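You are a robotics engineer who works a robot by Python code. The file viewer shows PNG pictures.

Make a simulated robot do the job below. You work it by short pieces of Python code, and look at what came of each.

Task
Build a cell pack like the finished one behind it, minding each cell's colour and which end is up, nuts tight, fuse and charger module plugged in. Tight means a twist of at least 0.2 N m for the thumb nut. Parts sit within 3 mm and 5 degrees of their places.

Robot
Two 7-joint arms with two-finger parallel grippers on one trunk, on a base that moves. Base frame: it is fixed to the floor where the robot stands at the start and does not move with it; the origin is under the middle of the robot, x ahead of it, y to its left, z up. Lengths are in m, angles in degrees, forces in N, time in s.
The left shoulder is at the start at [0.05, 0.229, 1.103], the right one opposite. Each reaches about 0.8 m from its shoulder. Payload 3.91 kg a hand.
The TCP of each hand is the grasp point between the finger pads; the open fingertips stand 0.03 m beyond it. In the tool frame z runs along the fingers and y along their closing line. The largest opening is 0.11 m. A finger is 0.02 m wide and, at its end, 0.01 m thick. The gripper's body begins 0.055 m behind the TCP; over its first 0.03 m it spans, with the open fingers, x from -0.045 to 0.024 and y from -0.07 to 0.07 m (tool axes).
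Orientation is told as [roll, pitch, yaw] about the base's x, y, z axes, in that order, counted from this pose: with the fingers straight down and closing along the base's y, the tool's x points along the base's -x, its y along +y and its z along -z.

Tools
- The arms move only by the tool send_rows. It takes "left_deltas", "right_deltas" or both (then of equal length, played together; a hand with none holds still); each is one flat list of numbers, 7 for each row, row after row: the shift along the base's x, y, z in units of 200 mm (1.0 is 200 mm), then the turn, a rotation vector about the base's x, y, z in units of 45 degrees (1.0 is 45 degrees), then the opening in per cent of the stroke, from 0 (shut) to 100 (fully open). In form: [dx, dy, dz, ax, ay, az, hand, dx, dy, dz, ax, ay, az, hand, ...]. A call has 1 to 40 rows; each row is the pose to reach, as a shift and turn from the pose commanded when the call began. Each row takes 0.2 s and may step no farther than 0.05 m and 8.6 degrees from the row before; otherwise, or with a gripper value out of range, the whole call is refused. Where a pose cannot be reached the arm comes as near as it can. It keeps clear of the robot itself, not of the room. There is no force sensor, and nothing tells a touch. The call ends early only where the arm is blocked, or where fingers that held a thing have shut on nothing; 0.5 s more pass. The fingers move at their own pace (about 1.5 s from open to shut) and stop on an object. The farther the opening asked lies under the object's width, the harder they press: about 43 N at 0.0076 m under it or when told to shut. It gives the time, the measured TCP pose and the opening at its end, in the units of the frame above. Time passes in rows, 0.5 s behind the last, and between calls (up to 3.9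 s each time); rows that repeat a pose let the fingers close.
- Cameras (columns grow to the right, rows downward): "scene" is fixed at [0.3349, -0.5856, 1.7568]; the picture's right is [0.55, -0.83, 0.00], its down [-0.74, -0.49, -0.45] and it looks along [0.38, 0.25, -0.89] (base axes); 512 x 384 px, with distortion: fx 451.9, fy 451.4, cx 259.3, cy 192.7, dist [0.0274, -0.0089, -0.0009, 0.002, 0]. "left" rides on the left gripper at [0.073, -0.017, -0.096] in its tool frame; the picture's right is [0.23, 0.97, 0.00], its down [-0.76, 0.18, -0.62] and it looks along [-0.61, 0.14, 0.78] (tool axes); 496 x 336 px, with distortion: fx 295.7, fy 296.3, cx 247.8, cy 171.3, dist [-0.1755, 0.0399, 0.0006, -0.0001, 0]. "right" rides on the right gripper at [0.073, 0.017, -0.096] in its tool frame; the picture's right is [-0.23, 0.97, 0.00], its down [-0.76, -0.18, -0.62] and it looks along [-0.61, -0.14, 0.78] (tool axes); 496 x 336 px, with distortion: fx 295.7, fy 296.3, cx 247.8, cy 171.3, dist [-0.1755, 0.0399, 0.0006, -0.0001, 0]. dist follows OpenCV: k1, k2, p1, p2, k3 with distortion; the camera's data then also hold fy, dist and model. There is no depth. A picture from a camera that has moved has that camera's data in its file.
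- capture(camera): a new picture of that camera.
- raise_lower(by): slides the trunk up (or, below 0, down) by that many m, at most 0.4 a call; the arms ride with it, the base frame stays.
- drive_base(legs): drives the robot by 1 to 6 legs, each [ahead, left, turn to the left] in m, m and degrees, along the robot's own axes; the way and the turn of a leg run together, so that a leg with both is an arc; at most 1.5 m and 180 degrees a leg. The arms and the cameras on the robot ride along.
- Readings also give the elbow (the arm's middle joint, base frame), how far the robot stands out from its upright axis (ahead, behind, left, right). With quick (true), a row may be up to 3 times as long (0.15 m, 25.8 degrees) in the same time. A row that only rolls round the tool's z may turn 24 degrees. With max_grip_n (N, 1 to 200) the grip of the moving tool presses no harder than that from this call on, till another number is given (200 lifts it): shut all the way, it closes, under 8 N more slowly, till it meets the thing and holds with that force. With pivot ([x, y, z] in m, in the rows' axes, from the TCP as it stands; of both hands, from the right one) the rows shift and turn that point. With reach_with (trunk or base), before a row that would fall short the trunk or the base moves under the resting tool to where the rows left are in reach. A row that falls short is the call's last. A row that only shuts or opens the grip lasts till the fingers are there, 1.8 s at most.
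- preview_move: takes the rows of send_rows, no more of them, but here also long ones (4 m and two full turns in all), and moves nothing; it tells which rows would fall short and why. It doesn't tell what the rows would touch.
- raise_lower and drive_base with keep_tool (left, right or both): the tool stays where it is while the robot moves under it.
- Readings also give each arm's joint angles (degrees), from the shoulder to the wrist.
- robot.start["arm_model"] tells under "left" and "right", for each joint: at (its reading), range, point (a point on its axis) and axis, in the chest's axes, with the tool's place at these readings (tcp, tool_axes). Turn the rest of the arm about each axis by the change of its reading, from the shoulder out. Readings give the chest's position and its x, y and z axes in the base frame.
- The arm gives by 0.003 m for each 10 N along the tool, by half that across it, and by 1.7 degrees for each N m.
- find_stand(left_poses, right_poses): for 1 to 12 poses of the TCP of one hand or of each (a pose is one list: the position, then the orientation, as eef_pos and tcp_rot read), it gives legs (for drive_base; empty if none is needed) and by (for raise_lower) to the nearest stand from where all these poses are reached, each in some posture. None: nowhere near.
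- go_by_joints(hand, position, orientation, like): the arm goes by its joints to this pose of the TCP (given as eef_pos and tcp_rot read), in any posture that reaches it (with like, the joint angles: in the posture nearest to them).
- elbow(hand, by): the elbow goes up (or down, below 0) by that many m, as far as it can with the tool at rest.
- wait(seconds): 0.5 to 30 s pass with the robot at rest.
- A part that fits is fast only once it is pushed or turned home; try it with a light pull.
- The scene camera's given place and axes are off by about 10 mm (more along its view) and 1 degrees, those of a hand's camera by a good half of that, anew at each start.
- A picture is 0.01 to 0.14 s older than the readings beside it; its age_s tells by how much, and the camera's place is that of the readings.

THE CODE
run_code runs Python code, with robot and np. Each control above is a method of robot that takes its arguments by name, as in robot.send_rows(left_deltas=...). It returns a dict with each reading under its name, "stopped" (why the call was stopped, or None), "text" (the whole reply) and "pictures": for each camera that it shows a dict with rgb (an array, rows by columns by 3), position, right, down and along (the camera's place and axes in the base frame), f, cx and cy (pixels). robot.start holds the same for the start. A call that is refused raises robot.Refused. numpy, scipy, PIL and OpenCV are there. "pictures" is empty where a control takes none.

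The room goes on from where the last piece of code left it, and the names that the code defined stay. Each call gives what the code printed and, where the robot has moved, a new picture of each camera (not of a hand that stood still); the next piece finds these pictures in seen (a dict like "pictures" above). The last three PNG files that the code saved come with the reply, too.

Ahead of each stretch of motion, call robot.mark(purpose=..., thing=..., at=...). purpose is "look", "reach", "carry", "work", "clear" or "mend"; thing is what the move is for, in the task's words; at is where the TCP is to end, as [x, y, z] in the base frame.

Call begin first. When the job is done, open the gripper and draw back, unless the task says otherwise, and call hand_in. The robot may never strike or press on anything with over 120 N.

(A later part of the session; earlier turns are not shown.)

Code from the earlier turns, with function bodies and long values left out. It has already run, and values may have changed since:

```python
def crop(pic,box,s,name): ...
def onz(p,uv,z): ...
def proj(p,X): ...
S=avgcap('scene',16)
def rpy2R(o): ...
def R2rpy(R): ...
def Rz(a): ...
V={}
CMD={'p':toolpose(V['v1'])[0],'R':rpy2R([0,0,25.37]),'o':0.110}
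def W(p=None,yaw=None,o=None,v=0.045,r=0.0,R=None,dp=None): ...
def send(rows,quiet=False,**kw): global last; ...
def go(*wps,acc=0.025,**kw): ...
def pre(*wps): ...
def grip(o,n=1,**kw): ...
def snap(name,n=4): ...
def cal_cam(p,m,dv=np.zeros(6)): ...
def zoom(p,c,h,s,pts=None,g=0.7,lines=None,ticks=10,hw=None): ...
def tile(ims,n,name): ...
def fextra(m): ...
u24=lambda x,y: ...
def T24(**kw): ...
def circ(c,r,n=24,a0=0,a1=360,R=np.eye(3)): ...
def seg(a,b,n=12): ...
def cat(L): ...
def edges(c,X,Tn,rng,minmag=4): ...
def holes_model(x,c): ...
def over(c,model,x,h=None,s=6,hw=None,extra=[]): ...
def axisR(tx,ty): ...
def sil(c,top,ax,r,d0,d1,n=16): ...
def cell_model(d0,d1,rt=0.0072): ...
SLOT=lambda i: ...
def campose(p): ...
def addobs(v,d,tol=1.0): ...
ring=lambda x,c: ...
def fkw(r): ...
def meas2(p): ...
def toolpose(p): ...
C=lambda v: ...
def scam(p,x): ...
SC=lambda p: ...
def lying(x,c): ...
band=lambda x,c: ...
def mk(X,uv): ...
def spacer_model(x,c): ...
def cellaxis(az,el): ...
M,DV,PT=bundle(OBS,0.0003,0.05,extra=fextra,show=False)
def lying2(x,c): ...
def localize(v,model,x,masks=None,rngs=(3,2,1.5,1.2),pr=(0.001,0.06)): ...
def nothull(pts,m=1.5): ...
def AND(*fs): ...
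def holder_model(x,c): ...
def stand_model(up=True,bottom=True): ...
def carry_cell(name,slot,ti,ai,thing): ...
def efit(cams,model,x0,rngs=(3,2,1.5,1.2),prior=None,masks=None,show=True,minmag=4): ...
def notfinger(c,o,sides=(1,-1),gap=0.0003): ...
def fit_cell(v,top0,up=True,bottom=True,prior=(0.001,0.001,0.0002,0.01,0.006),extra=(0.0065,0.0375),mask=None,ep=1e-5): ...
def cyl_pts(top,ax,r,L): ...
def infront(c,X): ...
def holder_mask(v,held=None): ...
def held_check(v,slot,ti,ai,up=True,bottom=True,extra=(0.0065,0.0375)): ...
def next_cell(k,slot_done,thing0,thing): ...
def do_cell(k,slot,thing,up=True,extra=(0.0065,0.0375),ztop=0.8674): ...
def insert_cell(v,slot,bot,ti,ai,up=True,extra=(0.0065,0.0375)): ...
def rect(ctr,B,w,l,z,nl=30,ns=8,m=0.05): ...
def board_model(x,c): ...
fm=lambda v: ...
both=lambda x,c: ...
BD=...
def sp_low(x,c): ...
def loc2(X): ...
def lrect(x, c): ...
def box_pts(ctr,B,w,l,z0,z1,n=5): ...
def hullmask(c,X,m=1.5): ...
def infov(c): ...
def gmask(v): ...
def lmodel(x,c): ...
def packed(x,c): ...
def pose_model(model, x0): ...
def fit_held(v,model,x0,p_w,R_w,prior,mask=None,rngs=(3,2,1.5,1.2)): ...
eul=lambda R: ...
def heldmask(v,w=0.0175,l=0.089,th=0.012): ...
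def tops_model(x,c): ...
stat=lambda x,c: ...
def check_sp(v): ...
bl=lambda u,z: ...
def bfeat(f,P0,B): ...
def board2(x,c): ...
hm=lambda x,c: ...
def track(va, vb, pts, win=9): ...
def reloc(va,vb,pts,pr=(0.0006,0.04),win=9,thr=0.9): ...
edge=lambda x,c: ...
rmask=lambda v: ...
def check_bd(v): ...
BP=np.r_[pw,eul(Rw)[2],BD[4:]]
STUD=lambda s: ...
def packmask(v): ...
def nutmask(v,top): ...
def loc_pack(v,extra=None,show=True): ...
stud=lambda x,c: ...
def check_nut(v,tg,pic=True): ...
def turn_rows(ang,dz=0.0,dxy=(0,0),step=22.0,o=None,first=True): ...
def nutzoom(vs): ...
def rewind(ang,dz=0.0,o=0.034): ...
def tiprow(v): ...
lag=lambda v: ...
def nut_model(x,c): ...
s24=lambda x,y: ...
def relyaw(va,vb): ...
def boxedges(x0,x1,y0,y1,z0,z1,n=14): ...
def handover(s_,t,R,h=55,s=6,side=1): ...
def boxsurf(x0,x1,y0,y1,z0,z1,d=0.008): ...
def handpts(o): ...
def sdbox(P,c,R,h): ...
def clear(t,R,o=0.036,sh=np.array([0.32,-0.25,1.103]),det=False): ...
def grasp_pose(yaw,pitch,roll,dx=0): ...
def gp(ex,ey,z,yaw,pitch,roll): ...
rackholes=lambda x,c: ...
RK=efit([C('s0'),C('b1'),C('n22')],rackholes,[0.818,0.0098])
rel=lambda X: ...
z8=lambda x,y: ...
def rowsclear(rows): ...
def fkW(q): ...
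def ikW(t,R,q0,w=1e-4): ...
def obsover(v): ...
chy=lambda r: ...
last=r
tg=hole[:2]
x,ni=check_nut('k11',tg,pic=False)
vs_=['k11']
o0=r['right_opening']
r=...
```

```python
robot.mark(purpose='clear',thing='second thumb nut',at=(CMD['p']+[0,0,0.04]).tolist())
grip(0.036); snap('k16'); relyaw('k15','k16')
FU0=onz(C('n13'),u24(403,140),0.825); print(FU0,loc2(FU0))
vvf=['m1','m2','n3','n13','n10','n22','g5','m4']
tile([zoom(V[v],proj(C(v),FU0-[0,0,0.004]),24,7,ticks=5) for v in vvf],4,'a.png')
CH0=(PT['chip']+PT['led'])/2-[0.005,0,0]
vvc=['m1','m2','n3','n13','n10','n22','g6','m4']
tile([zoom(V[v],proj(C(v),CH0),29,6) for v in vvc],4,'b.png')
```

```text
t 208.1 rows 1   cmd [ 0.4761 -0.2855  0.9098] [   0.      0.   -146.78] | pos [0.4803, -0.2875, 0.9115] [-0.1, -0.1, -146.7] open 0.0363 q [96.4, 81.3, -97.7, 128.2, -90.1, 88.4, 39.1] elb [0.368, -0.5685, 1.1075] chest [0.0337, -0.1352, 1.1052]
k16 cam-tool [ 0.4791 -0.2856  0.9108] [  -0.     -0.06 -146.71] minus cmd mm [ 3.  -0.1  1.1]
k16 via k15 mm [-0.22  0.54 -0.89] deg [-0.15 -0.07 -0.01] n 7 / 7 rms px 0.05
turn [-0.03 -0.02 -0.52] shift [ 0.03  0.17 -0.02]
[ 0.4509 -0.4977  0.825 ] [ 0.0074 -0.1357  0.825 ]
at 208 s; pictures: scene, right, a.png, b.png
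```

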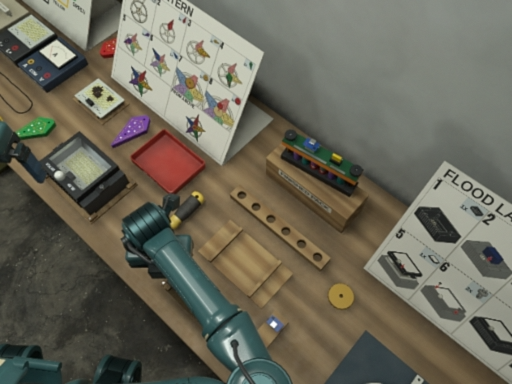

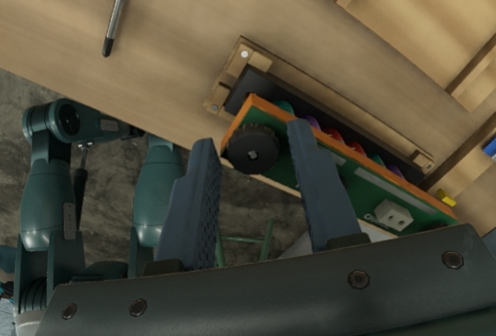

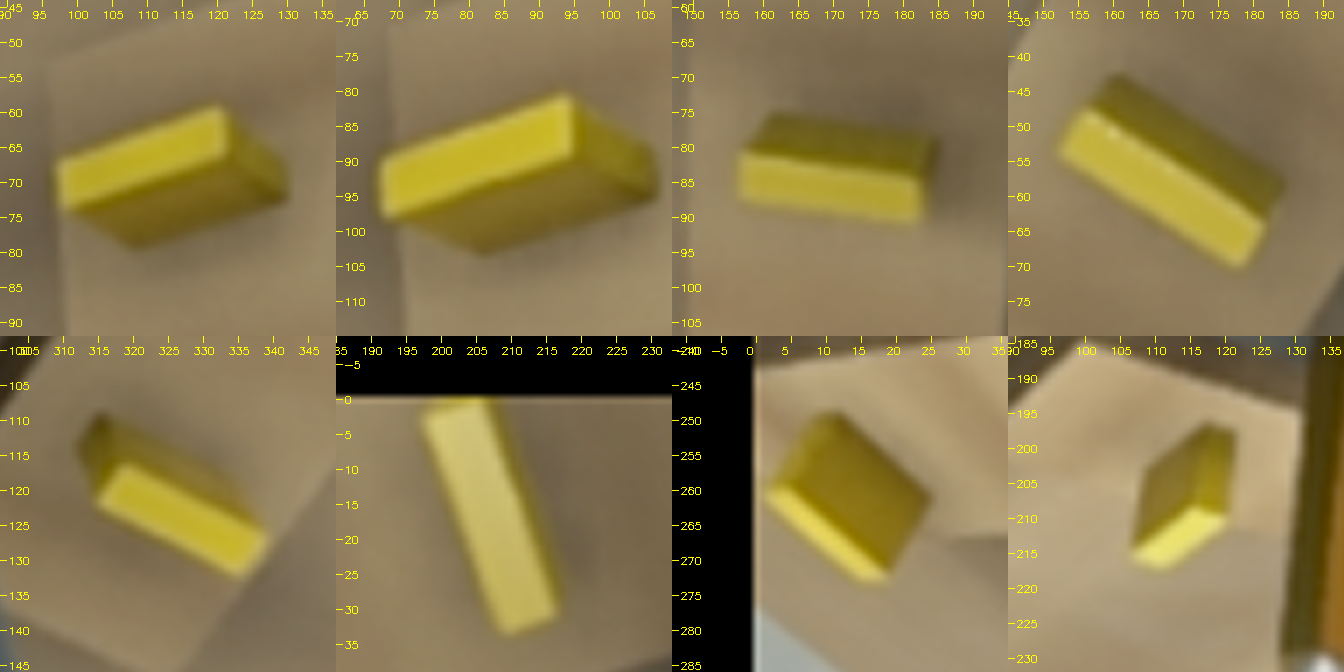

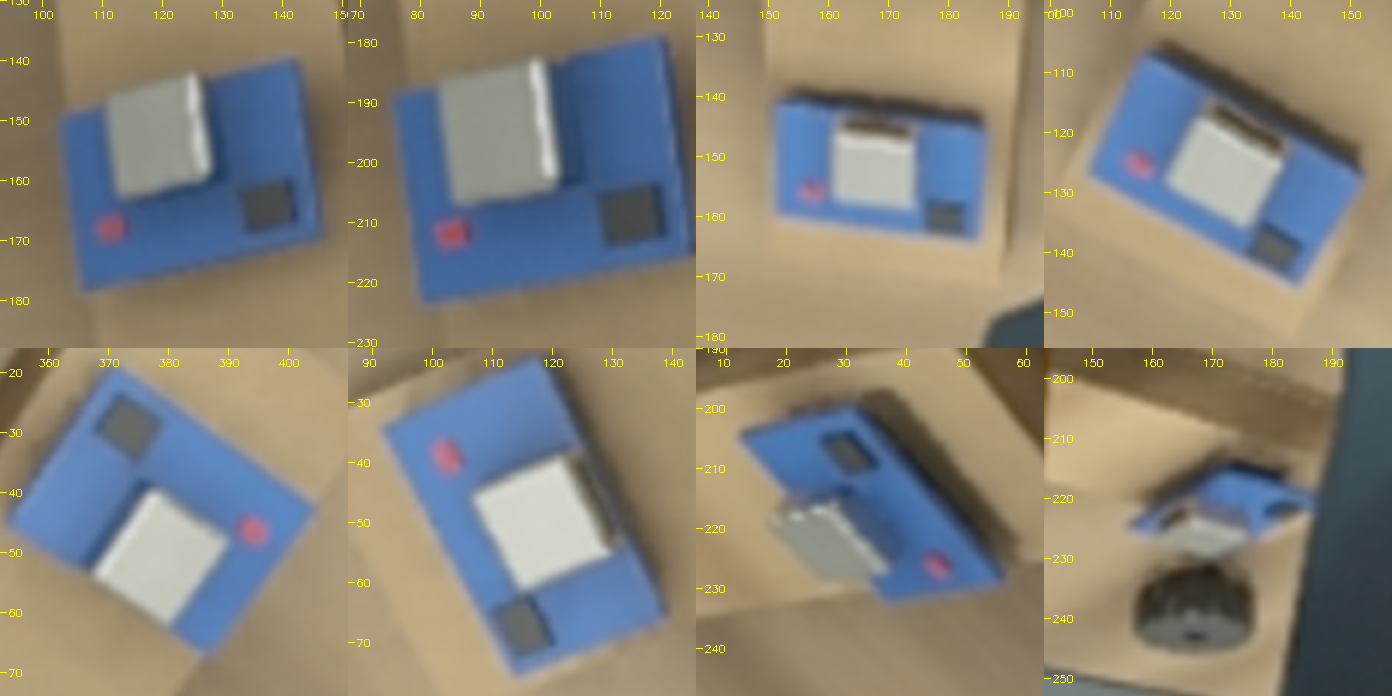

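```python
def fuse_model(x,c,Rw=None):
    B=Rz(x[3]); return cat(rect(x[:3],B,x[4],x[5],0,14,5,0.12))
def fuse_full(x,c):
    B=Rz(x[3]); L=rect(x[:3],B,x[4],x[5],0,14,5,0.12); v=B.T@(c['position']-x[:3]); lo=rect(x[:3],B,x[4],x[5],-x[6],10,4,0.15)
    for i,vis in enumerate((v[0]>0.03,v[1]<-0.04,v[0]<-0.03,v[1]>0.04)):
        if vis: L.append(lo[i])
    return cat(L)
vf=['m1','m2','n3','n5','n13','n8','n10','n15','n22','g5','m4']
FU=efit([C(v) for v in vf],fuse_full,[*FU0,-9.5,0.0026,0.0096,0.012],rngs=(4,3,2,1.5,1.2))
def chg_model(x,c):
    B=Rz(x[3]); return cat(rect(x[:3],B,x[4],x[5],0,16,10,0.08)+rect(x[:3]+B@[x[6],0,0],B,x[7],x[8],x[9],6,6,0.15)+rect(x[:3]+B@[x[10],x[11],0],B,x[12],x[12],x[13],4,4,0.2))
vc=['m1','m2','n3','n5','n13','n8','n10','n15','n22','g6','n7','n1','h6x']
c0=onz(C('n10'),(378.8,43.5),0.8185); print(c0)
CG=efit([C(v) for v in vc],chg_model,[*c0,-9.5,0.0085,0.013,-0.003,0.0045,0.0045,0.005,0.005,0.009,0.0025,0.001],rngs=(4,3,2,1.5,1.2))
tile([over(C(v),fuse_full,FU,s=6) for v in('m2','n13','n10')]+[over(C(v),chg_model,CG,s=5) for v in('m1','n13','n10')],3,'a.png')
# finished pack
localize('f5',rackholes,RK,pr=(0.0005,0.05)); localize('f1b',rackholes,RK,pr=(0.0005,0.05))
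cs=[C('f1'),C('f1b'),C('f5'),C('f2'),SC(S)]
ms=[fm('f1'),fm('f1b'),AND(fm('f5'),lambda X,uv:uv[:,0]<200),infov(C('f2')),None]
FP=efit(cs,board2,[0.8355,-0.4205,0.9495,179.2,*BD[4:]],prior=[1,1,1,10,1e-5,1e-5,1e-5],masks=ms,rngs=(4,3,2,1.5,1.2))
Bf=Rz(FP[3])
xf=efit(cs[:3]+cs[4:],fuse_model,[*(FP[:3]+Bf@[0,0.032,0.0216]),FP[3],*FU[4:6]],prior=[1,1,1,10,1e-5,1e-5],masks=ms[:3]+ms[4:]); print('fuse top over board',Bf.T@(xf[:3]-FP[:3]),xf[3]-FP[3])
xc=efit(cs[:3]+cs[4:],chg_model,[*(FP[:3]+Bf@[0,-0.028,0.0155]),FP[3],*CG[4:]],prior=[1,1,1,10]+[1e-5]*10,masks=ms[:3]+ms[4:]); print('module top over board',Bf.T@(xc[:3]-FP[:3]),xc[3]-FP[3])
allm=lambda x,c:cat([board2(FP,c),fuse_model(xf,c),chg_model(xc,c)])
tile([over(C('f5'),allm,None,s=5),over(SC(S),allm,None,s=9)],1,'b.png')
```

```text
fit [0.4514, -0.49791, 0.82539, -9.50567, 0.00261, 0.00936, 0.01224] sd [2e-05, 3e-05, 3e-05, 0.20241, 2e-05, 3e-05, 7e-05] n [52, 52, 48, 48, 48, 48, 52, 52, 33, 49, 51] medres px 0.13
[ 0.5144 -0.5082  0.8185]
fit [0.51429, -0.50859, 0.81889, -9.45305, 0.01001, 0.01497, -0.00382, 0.00559, 0.00567, 0.00488, 0.00618, 0.00987, 0.00327, 0.00061] sd [2e-05, 2e-05, 3e-05, 0.09821, 2e-05, 2e-05, 4e-05, 3e-05, 3e-05, 5e-05, 5e-05, 4e-05, 3e-05, 7e-05] n [86, 91, 90, 90, 91, 92, 89, 76, 92, 73, 85, 52, 83] medres px 0.19
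f5 loc mm [ 0.17 -0.22 -0.3 ] deg [ 0.   -0.01  0.01] n 134
f1b loc mm [-0.43 -0.46 -0.76] deg [0.01 0.01 0.03] n 132
fit [0.83529, -0.42108, 0.95091, 178.00538, 0.0026, 0.01695, 0.08889] sd [6e-05, 8e-05, 0.0001, 0.04814, 1e-05, 1e-05, 1e-05] n [91, 115, 97, 26, 156] medres px 0.33
fit [0.83379, -0.45261, 0.97369, 178.41213, 0.00262, 0.00936] sd [0.00016, 0.0002, 0.00019, 0.67861, 1e-05, 1e-05] n [38, 38, 38, 38] medres px 0.13
fuse top over board [0.0004 0.0316 0.0228] 0.40674766079365554
fit [0.83562, -0.39314, 0.96707, 180.07846, 0.01001, 0.01497, -0.00382, 0.00559, 0.00567, 0.00489, 0.00618, 0.00986, 0.00327, 0.00061] sd [0.00013, 0.00011, 0.00014, 0.41958, 1e-05, 1e-05, 1e-05, 1e-05, 1e-05, 1e-05, 1e-05, 1e-05, 1e-05, 1e-05] n [14, 33, 59, 76] medres px 0.19
module top over board [ 0.0006 -0.0279  0.0162] 2.0730800485675047
at 208 s; pictures: a.png, b.png
```

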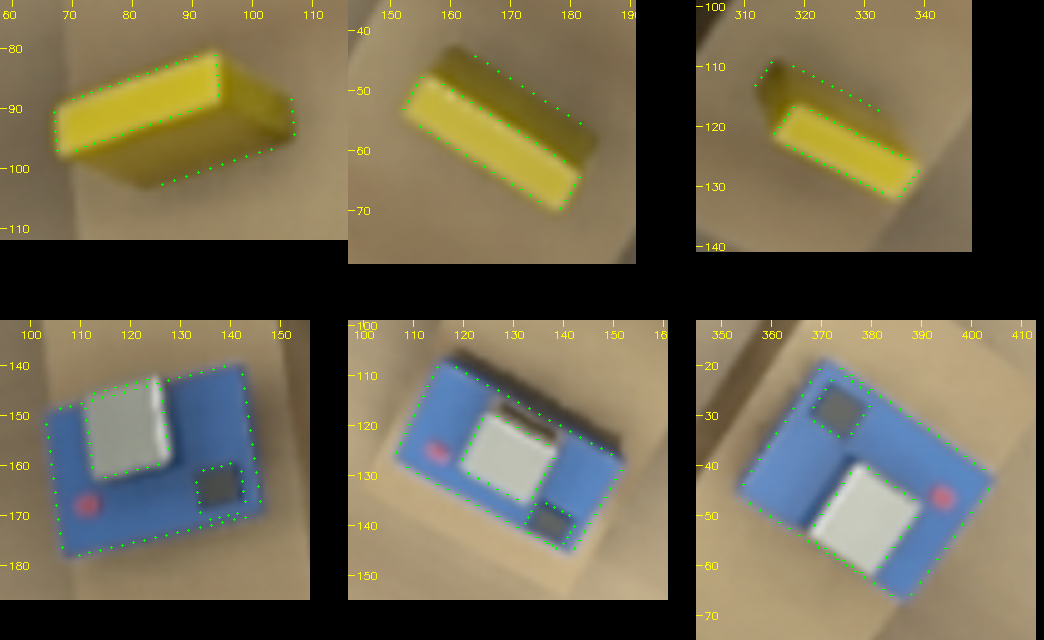

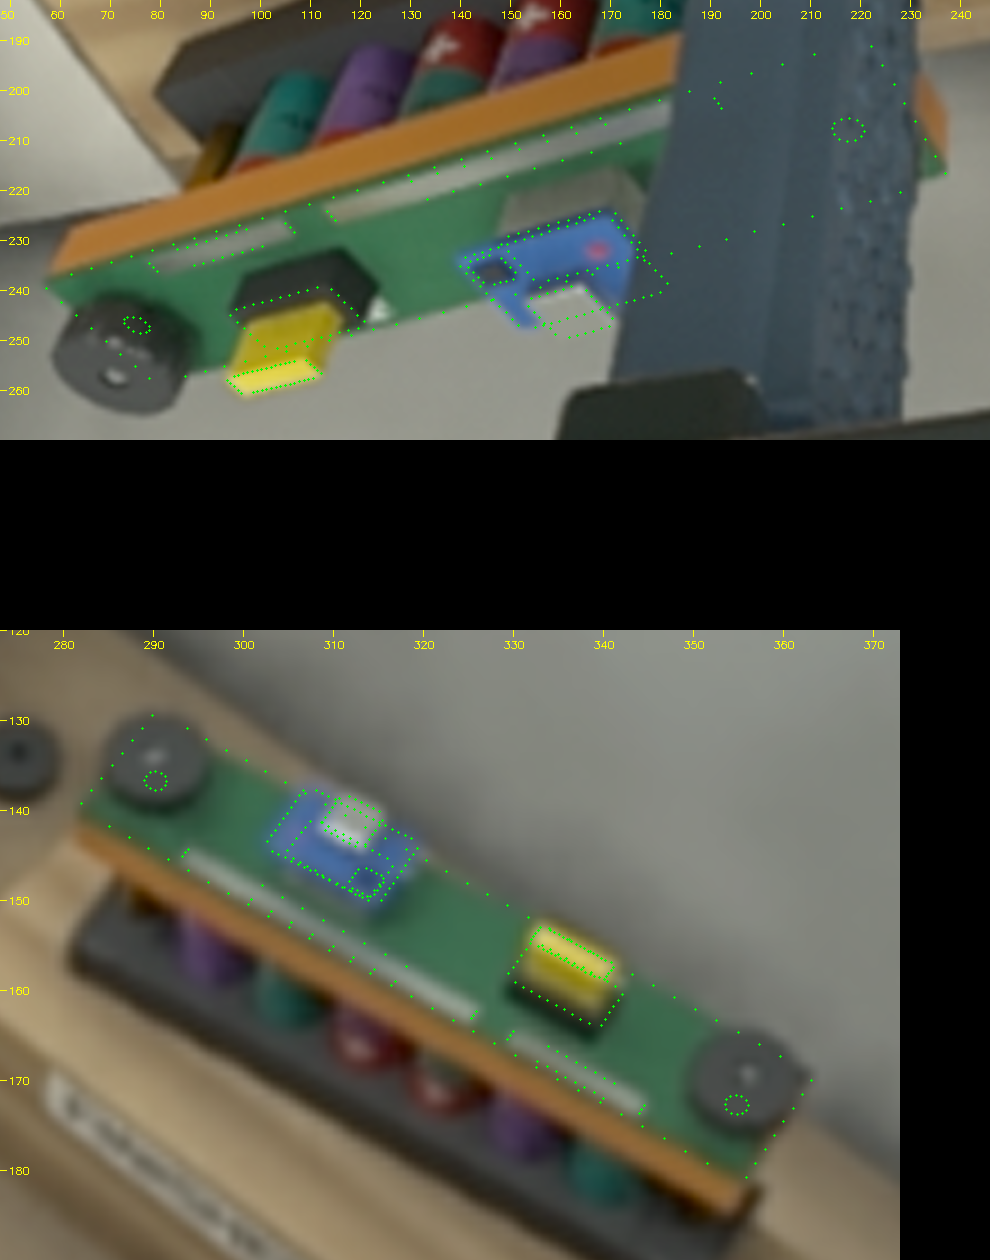

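```python
E3=np.array([0.0022,0.0003,-0.0004])
G=np.r_[FU[:2],0.8458]-E3
w=[W([*CMD['p'][:2],0.93],v=0.025),W([*CMD['p'][:2],0.955],r=0.02),W([*G[:2],0.95],-99.5,o=0.022,r=0.03),W(G,v=0.025)]
if 'every row' in pre(*w)['text']:
    robot.mark(purpose='reach',thing='fuse',at=[*FU[:2],0.846])
    go(*w,acc=0.018); p=snap('u1'); crop(p,(0,0,496,336),2.4,'a.png')
    stat2=lambda x,c:cat([lmodel(None,c),chg_model(CG,c)])
    localize('u1',stat2,None,masks=[AND(infov(C('u1')),fm('u1'),packmask('u1'))],pr=(0.0005,0.04)); t,R=C('u1')['tool']; print(R.T@(FU[:3]-t)*1000,R2rpy(R))
    tile([over(C('u1'),fuse_full,FU,s=8)],1,'b.png')
```

```text
every row is in reach
t 211.2 rows 13   cmd [ 0.4492 -0.4982  0.8462] [  0.    0.  -99.5] | pos [0.452, -0.4996, 0.8461] [0.2, 0.2, -99.4] open 0.0229 q [96.5, 118.5, -107.3, 121.6, -98.7, 81.5, -51.0] elb [0.1821, -0.6307, 1.0825] chest [0.0361, -0.1349, 1.1031]
u1 cam-tool [ 0.4511 -0.499   0.8462] [  0.17   0.23 -99.3 ] minus cmd mm [ 1.9 -0.8 -0. ]
u1 loc mm [ 0.04 -0.25 -0.14] deg [-0.01 -0.01 -0.  ] n 130
[ 1.3075 -0.0701 20.6374] [  0.1815   0.2219 -99.2979]
at 211 s; pictures: scene, right, a.png, b.png
```

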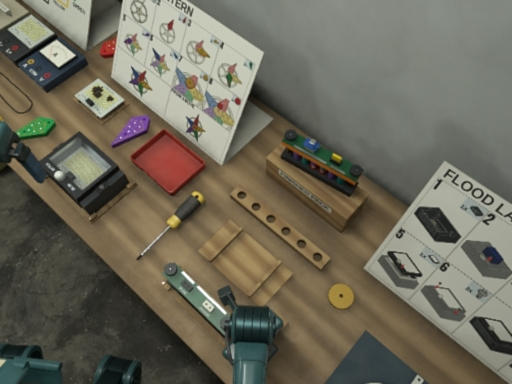

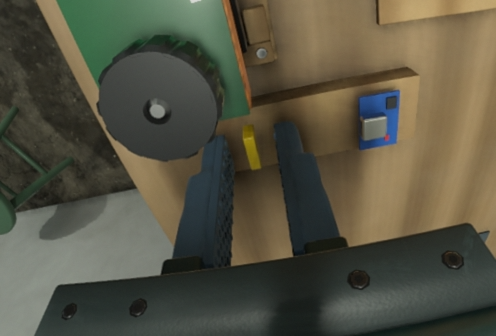

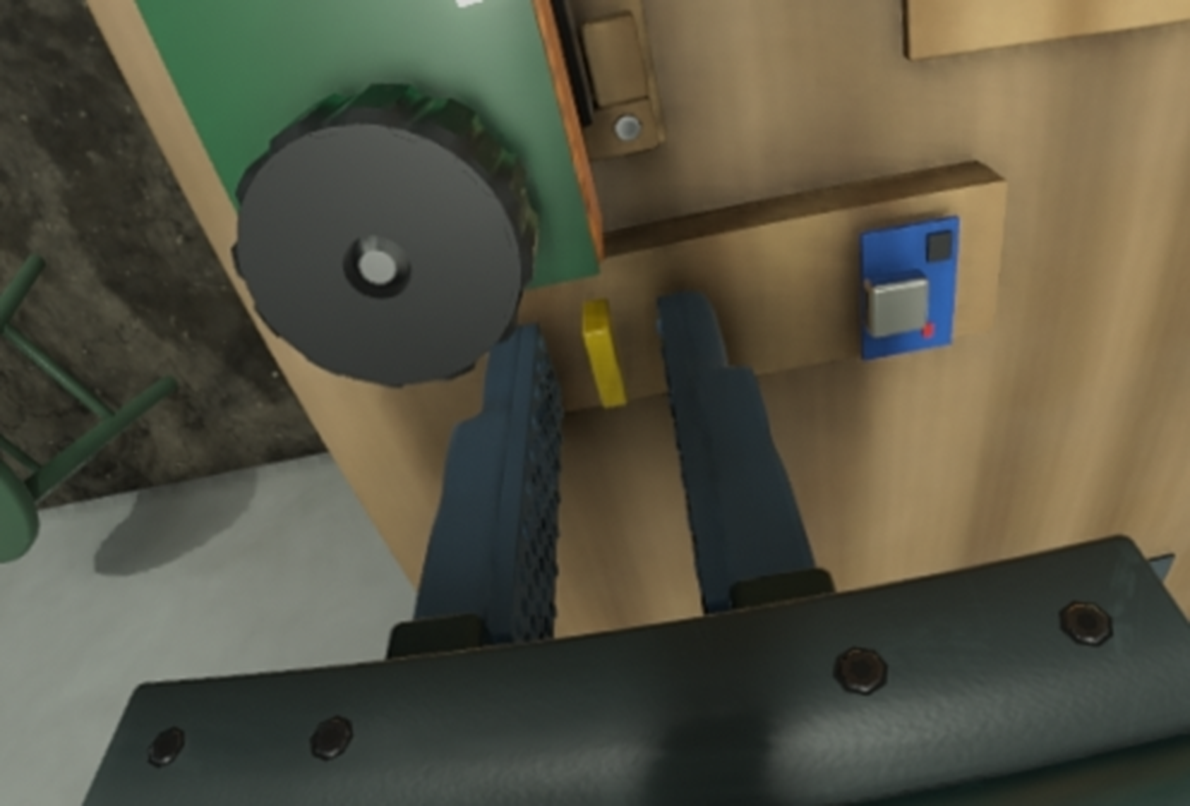

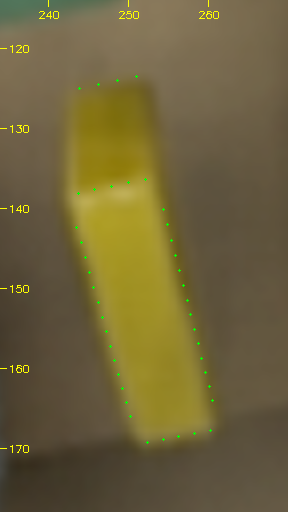

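```python
xf=efit([C('u1')],fuse_full,FU,prior=[0.001,0.001,0.0001,0.1,1e-5,1e-5,1e-5]); t,R=C('u1')['tool']; fin=R.T@(xf[:3]-t); print(fin*1000)
grip(0.0); snap('u2'); localize('u2',stat2,None,masks=[AND(infov(C('u2')),fm('u2'),packmask('u2'))],pr=(0.0005,0.04)); t2,R2=C('u2')['tool']; print(R2.T@(xf[:3]-t2)*1000)
fin[1]=0.00005
if 0.002<last['right_opening']<0.007:
    BB2=Rz(BP[3]); sk=BP[:3]+BB2@[0,0.0319,0.0097]; RP=rpy2R([0,0,-90+BP[3]-0.1])
    hov=sk+[0,0,0.0255]-RP@fin-np.array([0.0026,0.0003,-0.0003])
    w=[W(dp=[0,0,0.012],v=0.01),W([*CMD['p'][:2],0.955],v=0.04,r=0.025),W([*hov[:2],0.955],R=RP,v=0.04,r=0.015),W(hov,v=0.015)]
    if 'every row' in pre(*w)['text']:
        robot.mark(purpose='carry',thing='fuse',at=(hov-[0,0,0.013]).tolist())
        go(*w,acc=0.015); p=snap('u3',6); crop(p,(0,0,496,336),2.4,'a.png')
        tile([zoom(V[v],(248,132),32,9,g=0.5) for v in('u2','u3')],2,'b.png')
```

```text
fit [0.45122, -0.49797, 0.82538, -9.51491, 0.00261, 0.00936, 0.01224] sd [4e-05, 9e-05, 0.0001, 0.09794, 1e-05, 1e-05, 1e-05] n [42] medres px 0.14
[ 1.2181 -0.2306 20.6433]
t 211.9 rows 1   cmd [ 0.4492 -0.4982  0.8462] [  0.    0.  -99.5] | pos [0.452, -0.4996, 0.846] [0.2, 0.2, -99.4] open 0.0038 q [96.5, 118.5, -107.3, 121.5, -98.7, 81.5, -51.0] elb [0.1821, -0.6307, 1.0825] chest [0.0362, -0.1349, 1.1031]
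u2 cam-tool [ 0.4512 -0.4993  0.8461] [  0.17   0.22 -99.35] minus cmd mm [ 2.  -1.1 -0.1]
u2 loc mm [-0.05 -0.04 -0.3 ] deg [-0.01 -0.02  0.  ] n 132
[ 1.283  -0.2517 20.4039]
every row is in reach
t 214.6 rows 11   cmd [ 0.4682 -0.3322  0.9329] [  0.     0.   -99.89] | pos [0.4713, -0.3315, 0.9336] [0.1, -0.1, -99.9] open 0.0038 q [94.2, 91.2, -88.9, 130.3, -86.8, 94.1, -15.4] elb [0.3261, -0.5919, 1.1004] chest [0.0347, -0.1348, 1.0984]
u3 cam-tool [ 0.4706 -0.3317  0.9326] [  0.15  -0.07 -99.86] minus cmd mm [ 2.4  0.4 -0.3]
at 215 s; pictures: scene, right, a.png, b.png
```

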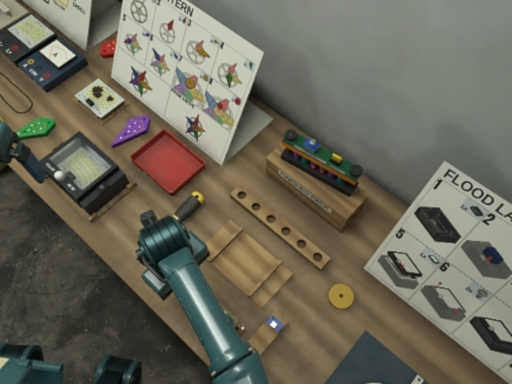

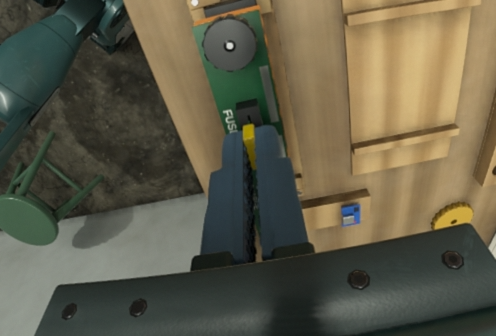

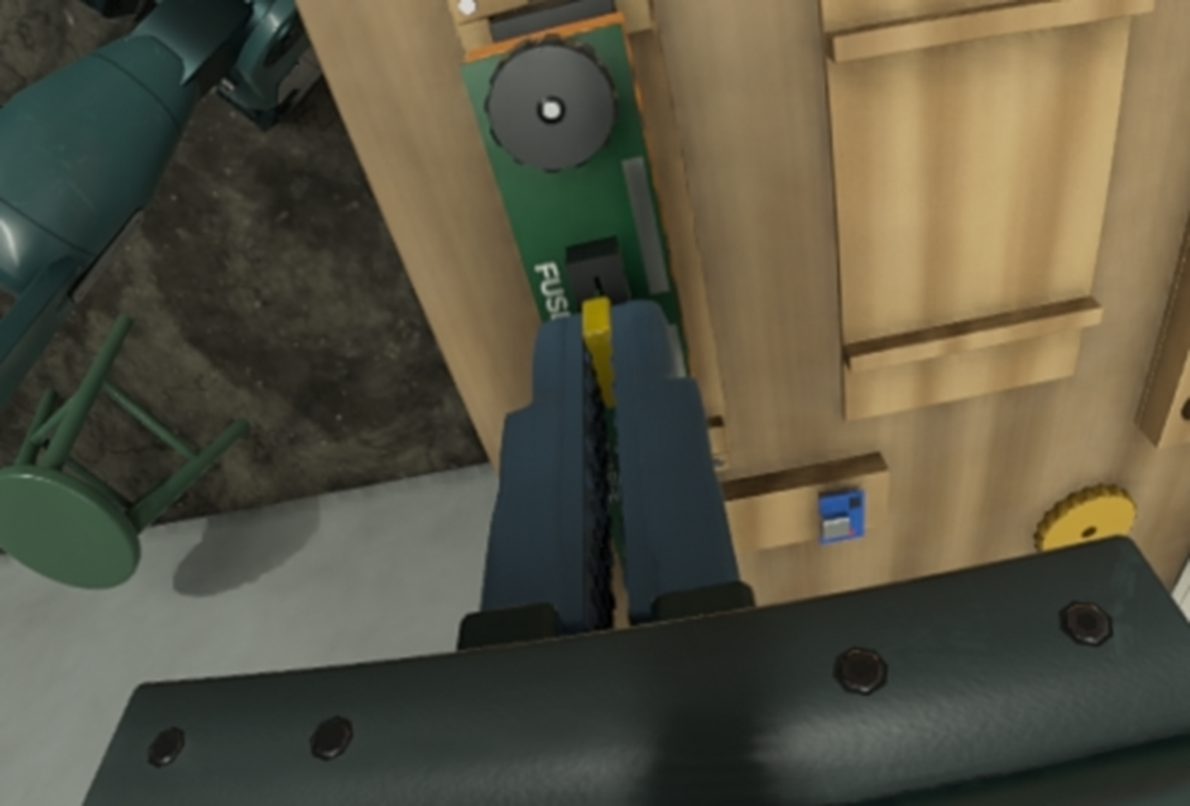

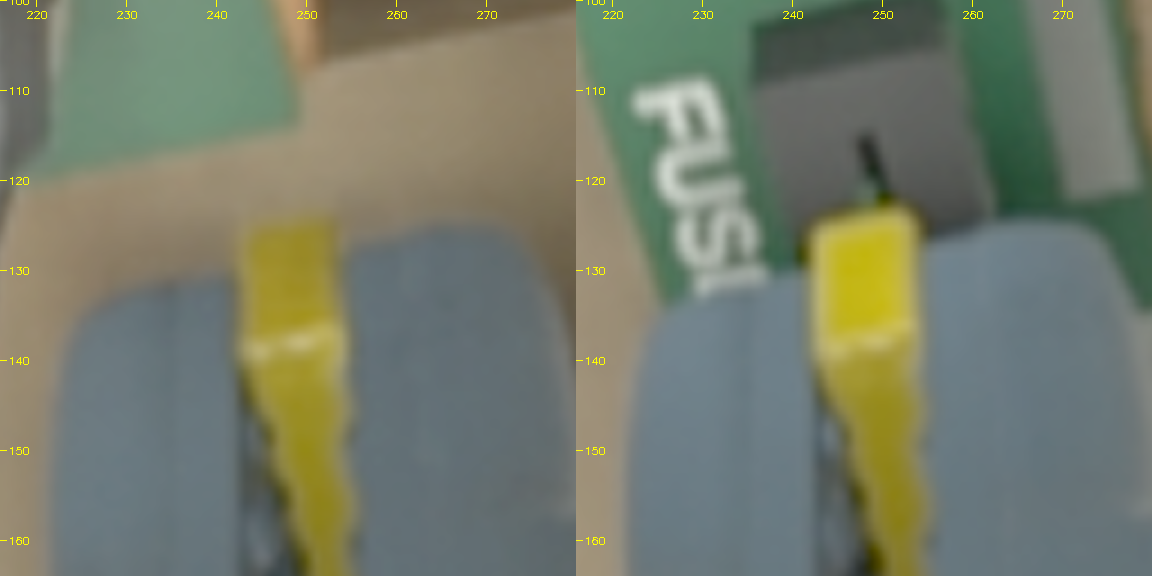

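```python
def nutsmask(v): return AND(nutmask(v,BP[:3]+Rz(BP[3])@[0,0.078,0.0128]),nutmask(v,BP[:3]+Rz(BP[3])@[0,-0.078,0.0128]))
def fuse_end(x,c):
    t,R=c['tool']; P0=fin+x[:3]; f=lambda a,b,n:(lambda s:(s[0]@R.T+t,s[1]@R.T))(seg(P0+a,P0+b,n))
    return cat([f([0.0094,-0.0018,0.0124],[0.0094,0.0018,0.0124],8),f([0.009,-0.0026,0.002],[0.009,-0.0026,0.0115],10),f([0.009,0.0026,0.002],[0.009,0.0026,0.0115],10)])
def check_plug(v,yl,held,hw,hl,hz0,hz1,snapit=True,stat_=None):
    if snapit: snap(v,6)
    c=cal_cam(V[v],M); t,R=c['tool']; hm_=hullmask(c,box_pts(t+R@held,Rz(BP[3]),hw,hl,hz0,hz1))
    localize(v,stat_ or lmodel,None,masks=[AND(infov(c),fm(v),packmask(v),hm_)],pr=(0.0005,0.04))
    pw,Rw=fit_held(v,board2,BD,BP[:3],Rz(BP[3]),[0.001,0.001,0.0002,0.03,0.03,0.1],mask=AND(nutsmask(v),fm(v),hm_))
    t,R=C(v)['tool']; sk=pw+Rw@[0,yl,0.0097]; top=t+R@held; off=Rw.T@(top-sk)
    print('>> part-socket (across,along,up) mm',np.round(off*1000,2),'rot',np.round(R2rpy(R)-[0,0,-90+eul(Rw)[2]],2),'board',pw,eul(Rw)[2],'tool-cmd',np.round((t-CMD['p'])*1000,2))
    return off,Rw
def check_fuse(v,snapit=True):
    off,Rw=check_plug(v,0.0319,fin,0.003,0.01,0,-0.0125,snapit,stat2)
    x=efit([C(v)],fuse_end,[0,0,0],prior=[1e-5,0.001,0.002],rngs=(2,1.5,1.2),show=False); print('   fuse in hand shift mm',np.round(x*1000,2)); return off,Rw,x
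off,Rw,xs=check_fuse('u3',False)
d=-Rw@[off[0],off[1],0]
go(W(dp=[d[0],d[1],0.0215-off[2]],v=0.003))
off,Rw,xs=check_fuse('u4')
def slotover(v):
    c=C(v); t,R=c['tool']; m,x=fit_held.m
    return zoom(c,(248,122),24,12,[proj(c,m(x,c)[0]),proj(c,fuse_end(np.zeros(3),c)[0]),proj(c,seg(t+R@(fin+[0.0072,0,0.0125]),t+R@(fin+[0.0072,0,0.019]),3)[0])],g=0.5)
tile([slotover('u4')],1,'b.png')
```

```text
u3 loc mm [ 0.31 -0.52  0.36] deg [-0.01 -0.02  0.05] n 170
fit [0.00011, -0.00046, 8e-05, 0.00133, -6e-05, 0.03018] sd [8e-05, 8e-05, 0.00016, 0.02988, 0.02997, 0.08024] n [56] medres px 0.12
>> part-socket (across,along,up) mm [ 0.04  0.04 25.83] rot [ 0.16 -0.07 -0.05] board [ 0.4657 -0.3626  0.8768] -9.76 tool-cmd [ 2.69 -0.09  0.11]
   fuse in hand shift mm [ 0.   -0.1   0.07]
t 215.3 rows 2   cmd [ 0.4681 -0.3322  0.9286] [  0.     0.   -99.89] | pos [0.4706, -0.3334, 0.9293] [0.1, -0.1, -99.9] open 0.0038 q [93.7, 91.3, -89.2, 130.3, -87.3, 93.4, -15.6] elb [0.3247, -0.594, 1.1014] chest [0.0348, -0.1348, 1.0984]
u4 cam-tool [ 0.4707 -0.3326  0.929 ] [  0.14   0.01 -99.85] minus cmd mm [ 2.6 -0.5  0.5]
u4 loc mm [ 0.54 -0.05  0.32] deg [-0.   -0.03  0.05] n 172
fit [7e-05, -0.00052, 0.00012, 0.00174, -0.00024, 0.02236] sd [8e-05, 9e-05, 0.00016, 0.02989, 0.02996, 0.08159] n [54] medres px 0.13
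>> part-socket (across,along,up) mm [ 0.51 -0.24 22.13] rot [ 0.17  0.01 -0.03] board [ 0.4657 -0.3626  0.8769] -9.77 tool-cmd [ 3.1  -0.5   0.78]
   fuse in hand shift mm [ 0.   -0.11  0.06]
at 215 s; pictures: scene, right, b.png
```

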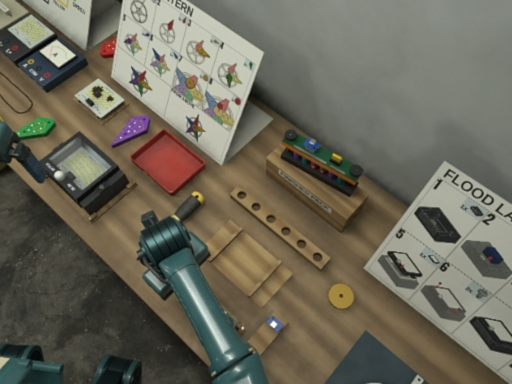

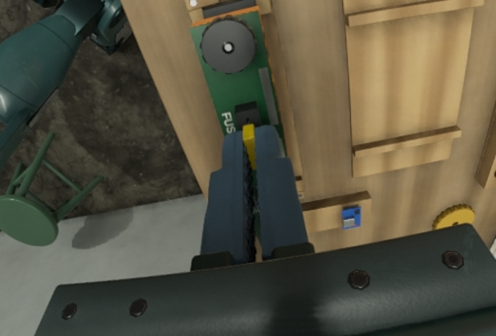

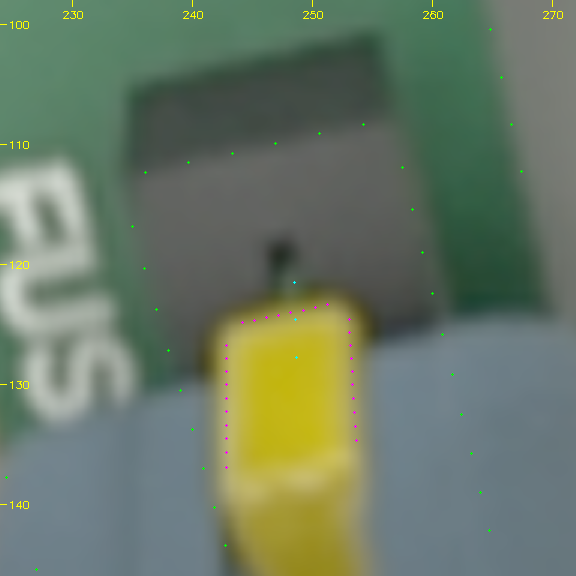

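```python
fin[1]=-0.00005; BP[:2]=[0.4657,-0.3626]; BP[3]=-9.77
d=-Rw@[0.0004,-0.0002,0]
robot.mark(purpose='work',thing='fuse',at=(CMD['p']+[0.003,0,-0.0095]).tolist())
go(W(dp=[d[0],d[1],-0.001],v=0.002),W(dp=[0,0,-0.0055],v=0.003))
off,Rw,xs=check_fuse('u5'); ims=[slotover('u5')]
if off[2]<0.0172 and abs(xs[2])<0.0006:
    go(W(dp=[0,0,0.0125-off[2]-0.003],v=0.003))
    off,Rw,xs=check_fuse('u6'); ims.append(slotover('u6'))
tile(ims,2,'b.png')
```

```text
t 216.3 rows 3   cmd [ 0.4678 -0.3319  0.9221] [  0.     0.   -99.89] | pos [0.47, -0.3316, 0.9246] [0.2, -0.1, -99.9] open 0.0038 q [93.0, 91.3, -89.6, 130.5, -88.1, 92.6, -15.4] elb [0.3247, -0.594, 1.1014] chest [0.0344, -0.1347, 1.0985]
u5 cam-tool [ 0.4698 -0.3316  0.9236] [  0.23  -0.04 -99.87] minus cmd mm [2.1 0.4 1.5]
u5 loc mm [ 1.09 -0.48  1.02] deg [-0.02 -0.03  0.08] n 173
fit [0.00018, -9e-05, 0.0001, 0.00202, 0.00047, 0.06293] sd [8e-05, 9e-05, 0.00016, 0.02988, 0.02998, 0.08245] n [50] medres px 0.12
>> part-socket (across,along,up) mm [-0.16  0.35 17.44] rot [ 0.27 -0.05 -0.08] board [ 0.4659 -0.3627  0.8768] -9.71 tool-cmd [ 3.15 -0.12  2.57]
   fuse in hand shift mm [0.   0.02 0.05]
at 216 s; pictures: scene, right, b.png
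```

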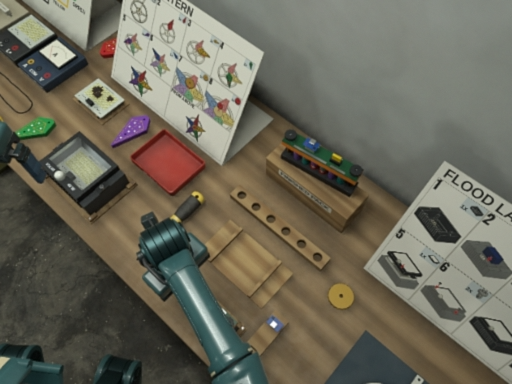

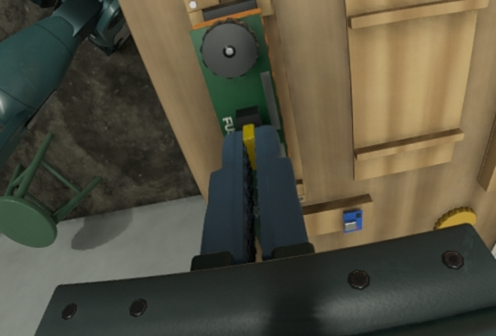

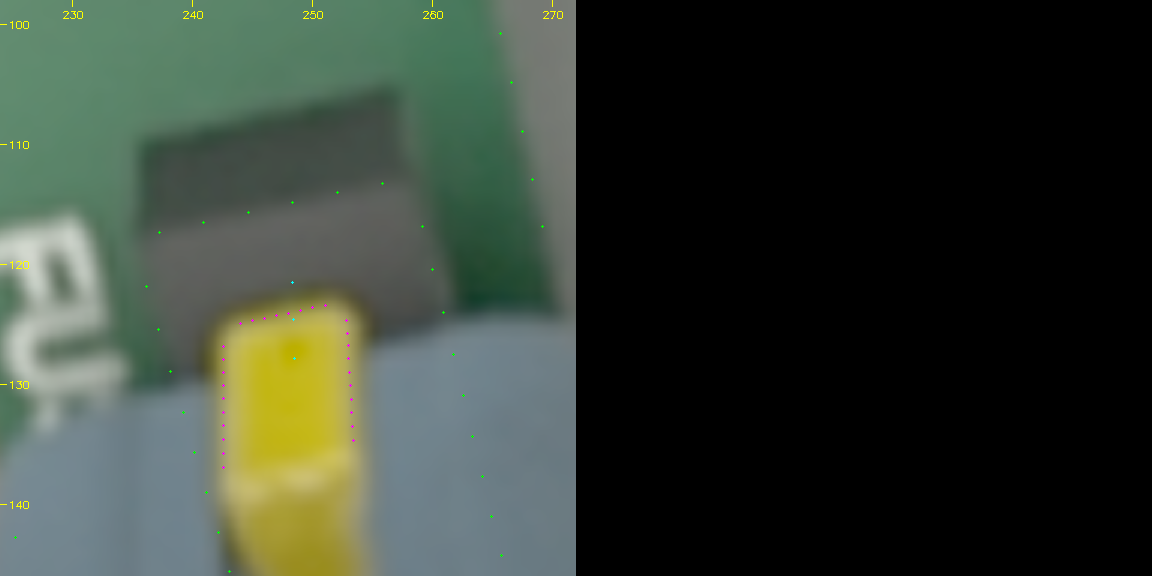

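```python
go(W(dp=[0,0,-0.008],v=0.003))
off,Rw,xs=check_fuse('u6'); tile([slotover('u6')],2,'b.png')
```

```text
t 217.1 rows 3   cmd [ 0.4678 -0.3319  0.9141] [  0.     0.   -99.89] | pos [0.4687, -0.3325, 0.9192] [0.6, 0.2, -99.9] open 0.0038 q [92.2, 91.4, -90.0, 130.6, -89.0, 91.5, -15.4] elb [0.3203, -0.5971, 1.1018] chest [0.0325, -0.1344, 1.0996]
u6 cam-tool [ 0.4697 -0.332   0.9191] [  0.55   0.17 -99.86] minus cmd mm [ 1.9 -0.1  5.1]
u6 loc mm [0.64 0.22 1.03] deg [-0.   -0.04  0.04] n 164
fit [-0.00021, 0.0, 0.00013, 0.00314, 0.00046, 0.07118] sd [8e-05, 0.0001, 0.00017, 0.02989, 0.02998, 0.08329] n [43] medres px 0.1
>> part-socket (across,along,up) mm [-0.23  0.57 12.95] rot [ 0.6   0.17 -0.12] board [ 0.4655 -0.3626  0.8769] -9.7 tool-cmd [2.58 0.15 6.11]
   fuse in hand shift mm [-0.    0.01  0.  ]
at 217 s; pictures: scene, right, b.png
```

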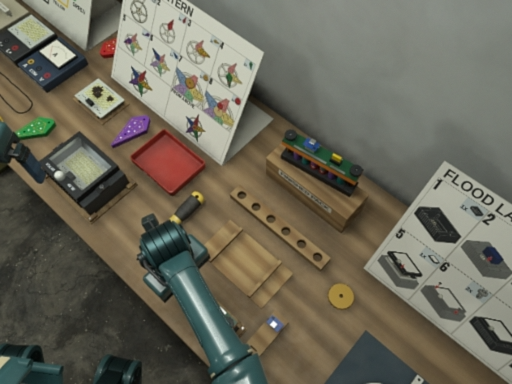

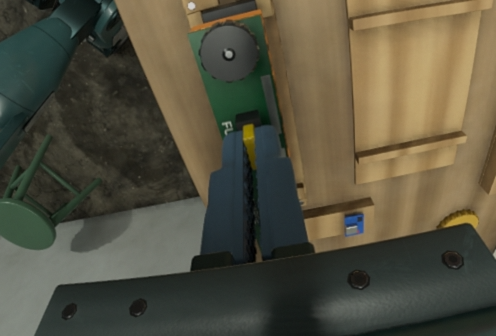

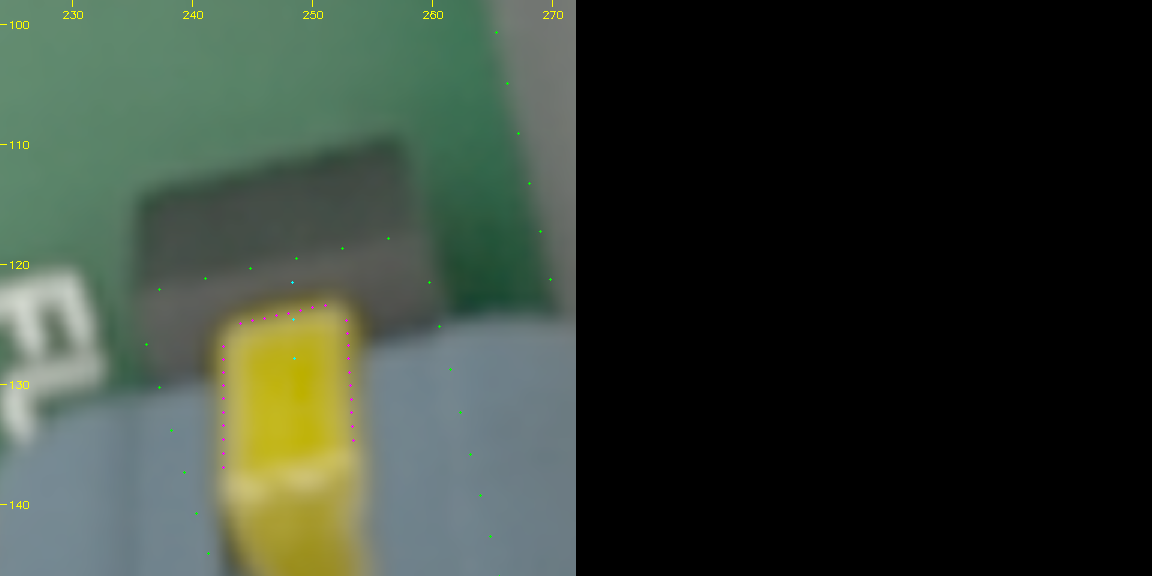

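```python
go(W(dp=[0,0,-0.0022],v=0.003))
off,Rw,xs=check_fuse('u7'); up0=off[2]
lagz=(C('u7')['tool'][0]-CMD['p'])[2]
go(W(dp=[0,0,lagz+0.0014],v=0.004))
off,Rw,xs=check_fuse('u8'); tile([slotover('u7'),slotover('u8')],2,'b.png')
```

```text
t 217.3 rows 1   cmd [ 0.4678 -0.3319  0.9119] [  0.     0.   -99.89] | pos [0.4687, -0.3325, 0.9192] [0.6, 0.2, -99.9] open 0.0038 q [92.2, 91.5, -90.0, 130.7, -89.1, 91.4, -15.4] elb [0.3203, -0.5971, 1.1018] chest [0.0327, -0.1344, 1.0996]
u7 cam-tool [ 0.4703 -0.3318  0.9192] [  0.56   0.18 -99.87] minus cmd mm [2.5 0.2 7.3]
u7 loc mm [0.07 0.22 1.2 ] deg [ 0.   -0.04  0.02] n 165
fit [-0.00017, 0.00017, 0.00015, 0.00387, 0.00116, 0.06932] sd [8e-05, 0.0001, 0.00017, 0.0299, 0.02999, 0.08374] n [43] medres px 0.11
>> part-socket (across,along,up) mm [-0.25  0.66 13.12] rot [ 0.6   0.19 -0.15] board [ 0.4655 -0.3624  0.8769] -9.7 tool-cmd [2.61 0.4  8.5 ]
   fuse in hand shift mm [ 0.    0.03 -0.01]
t 218.4 rows 3   cmd [ 0.4678 -0.3319  0.9218] [  0.     0.   -99.89] | pos [0.4704, -0.3317, 0.921] [0.1, 0.1, -99.9] open 0.0038 q [92.2, 91.4, -89.6, 130.6, -88.5, 92.0, -15.4] elb [0.3225, -0.5947, 1.099] chest [0.035, -0.1348, 1.0987]
u8 cam-tool [ 0.4697 -0.3318  0.9204] [  0.12  -0.01 -99.84] minus cmd mm [ 2.   0.2 -1.4]
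u8 loc mm [0.64 0.13 0.75] deg [ 0.01 -0.05  0.01] n 171
fit [-0.0006, -0.00026, 0.00024, 0.00564, 0.00071, 0.11161] sd [9e-05, 0.00011, 0.00019, 0.02995, 0.02999, 0.08798] n [43] medres px 0.17
>> part-socket (across,along,up) mm [-0.05  1.   13.82] rot [ 0.16  0.01 -0.18] board [ 0.4651 -0.3629  0.877 ] -9.66 tool-cmd [ 2.59  0.31 -0.6 ]
   fuse in hand shift mm [ 0.   -0.01  0.  ]
at 218 s; pictures: scene, b.png
```

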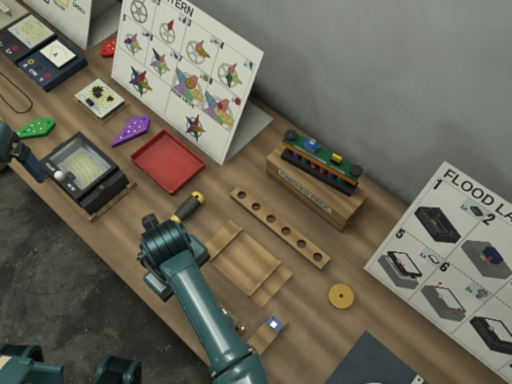

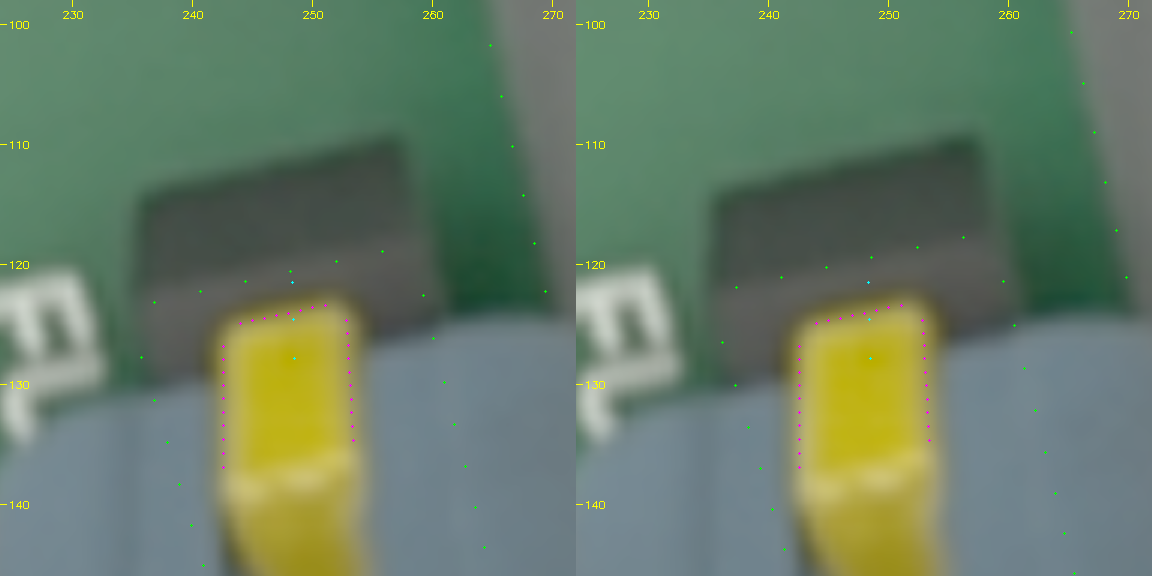

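```python
robot.mark(purpose='clear',thing='fuse',at=(CMD['p']+[0,0,0.03]).tolist())
send(np.array([np.r_[CMD['p']-[0,0,0.0012],0,0,0,0.0],np.r_[CMD['p']-[0,0,0.0012],0,0,0,0.034]])); snap('u9')
E3=np.array([0.0020,-0.0006,-0.0002])
G=np.r_[CG[:2],0.8447]-E3
w=[W([*CMD['p'][:2],0.935],v=0.025),W([*CMD['p'][:2],0.96],r=0.02),W([*G[:2],0.955],-90+CG[3]-0.1,r=0.04),W(G,v=0.025)]
if 'every row' in pre(*w)['text']:
    robot.mark(purpose='reach',thing='charger module',at=[*CG[:2],0.8447])
    go(*w,acc=0.018); p=snap('c1'); crop(p,(0,0,496,336),2.4,'a.png')
    localize('c1',lmodel,None,masks=[AND(infov(C('c1')),fm('c1'),packmask('c1'))],pr=(0.0005,0.04)); t,R=C('c1')['tool']; print(R.T@(CG[:3]-t)*1000,R2rpy(R))
    pw,Rw=fit_held('c1',chg_model,CG,CG[:3],Rz(CG[3]),[0.001,0.001,0.0002,0.05,0.05,0.3]); print(R.T@(pw-t)*1000)
    tile([over(C('c1'),chg_model,CG,s=8),zoom(V['u9'],(248,130),45,6)],2,'b.png')
```

```text
t 219.3 rows 2   cmd [ 0.4678 -0.3319  0.9206] [  0.     0.   -99.89] | pos [0.4706, -0.332, 0.9206] [0.2, 0.0, -99.9] open 0.0341 q [92.2, 91.5, -89.5, 130.6, -88.4, 92.1, -15.5] elb [0.325, -0.5971, 1.0998] chest [0.0347, -0.1346, 1.0989]
u9 cam-tool [ 0.4698 -0.3323  0.9209] [  0.14  -0.06 -99.85] minus cmd mm [ 2.  -0.3  0.3]
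every row is in reach
t 222.0 rows 11   cmd [ 0.5123 -0.508   0.8449] [  0.     0.   -99.55] | pos [0.5138, -0.5093, 0.8443] [0.2, 0.0, -99.8] open 0.0341 q [95.3, 107.5, -106.4, 108.0, -95.2, 79.6, -53.4] elb [0.2417, -0.6246, 1.0895] chest [0.0353, -0.1336, 1.1032]
c1 cam-tool [ 0.5142 -0.5088  0.8446] [  0.16  -0.04 -99.85] minus cmd mm [ 1.9 -0.9 -0.3]
c1 loc mm [ 0.14 -0.49 -0.29] deg [ 0.   -0.    0.02] n 65
[ 0.7288 -0.2727 25.4077] [  0.1682  -0.0302 -99.8268]
fit [-1e-05, -4e-05, 0.00015, -0.00564, 0.008, -0.02605] sd [5e-05, 0.00011, 0.00016, 0.04923, 0.04981, 0.17667] n [92] medres px 0.18
[ 0.6837 -0.2753 25.2604]
at 222 s; pictures: scene, right, a.png, b.png
```

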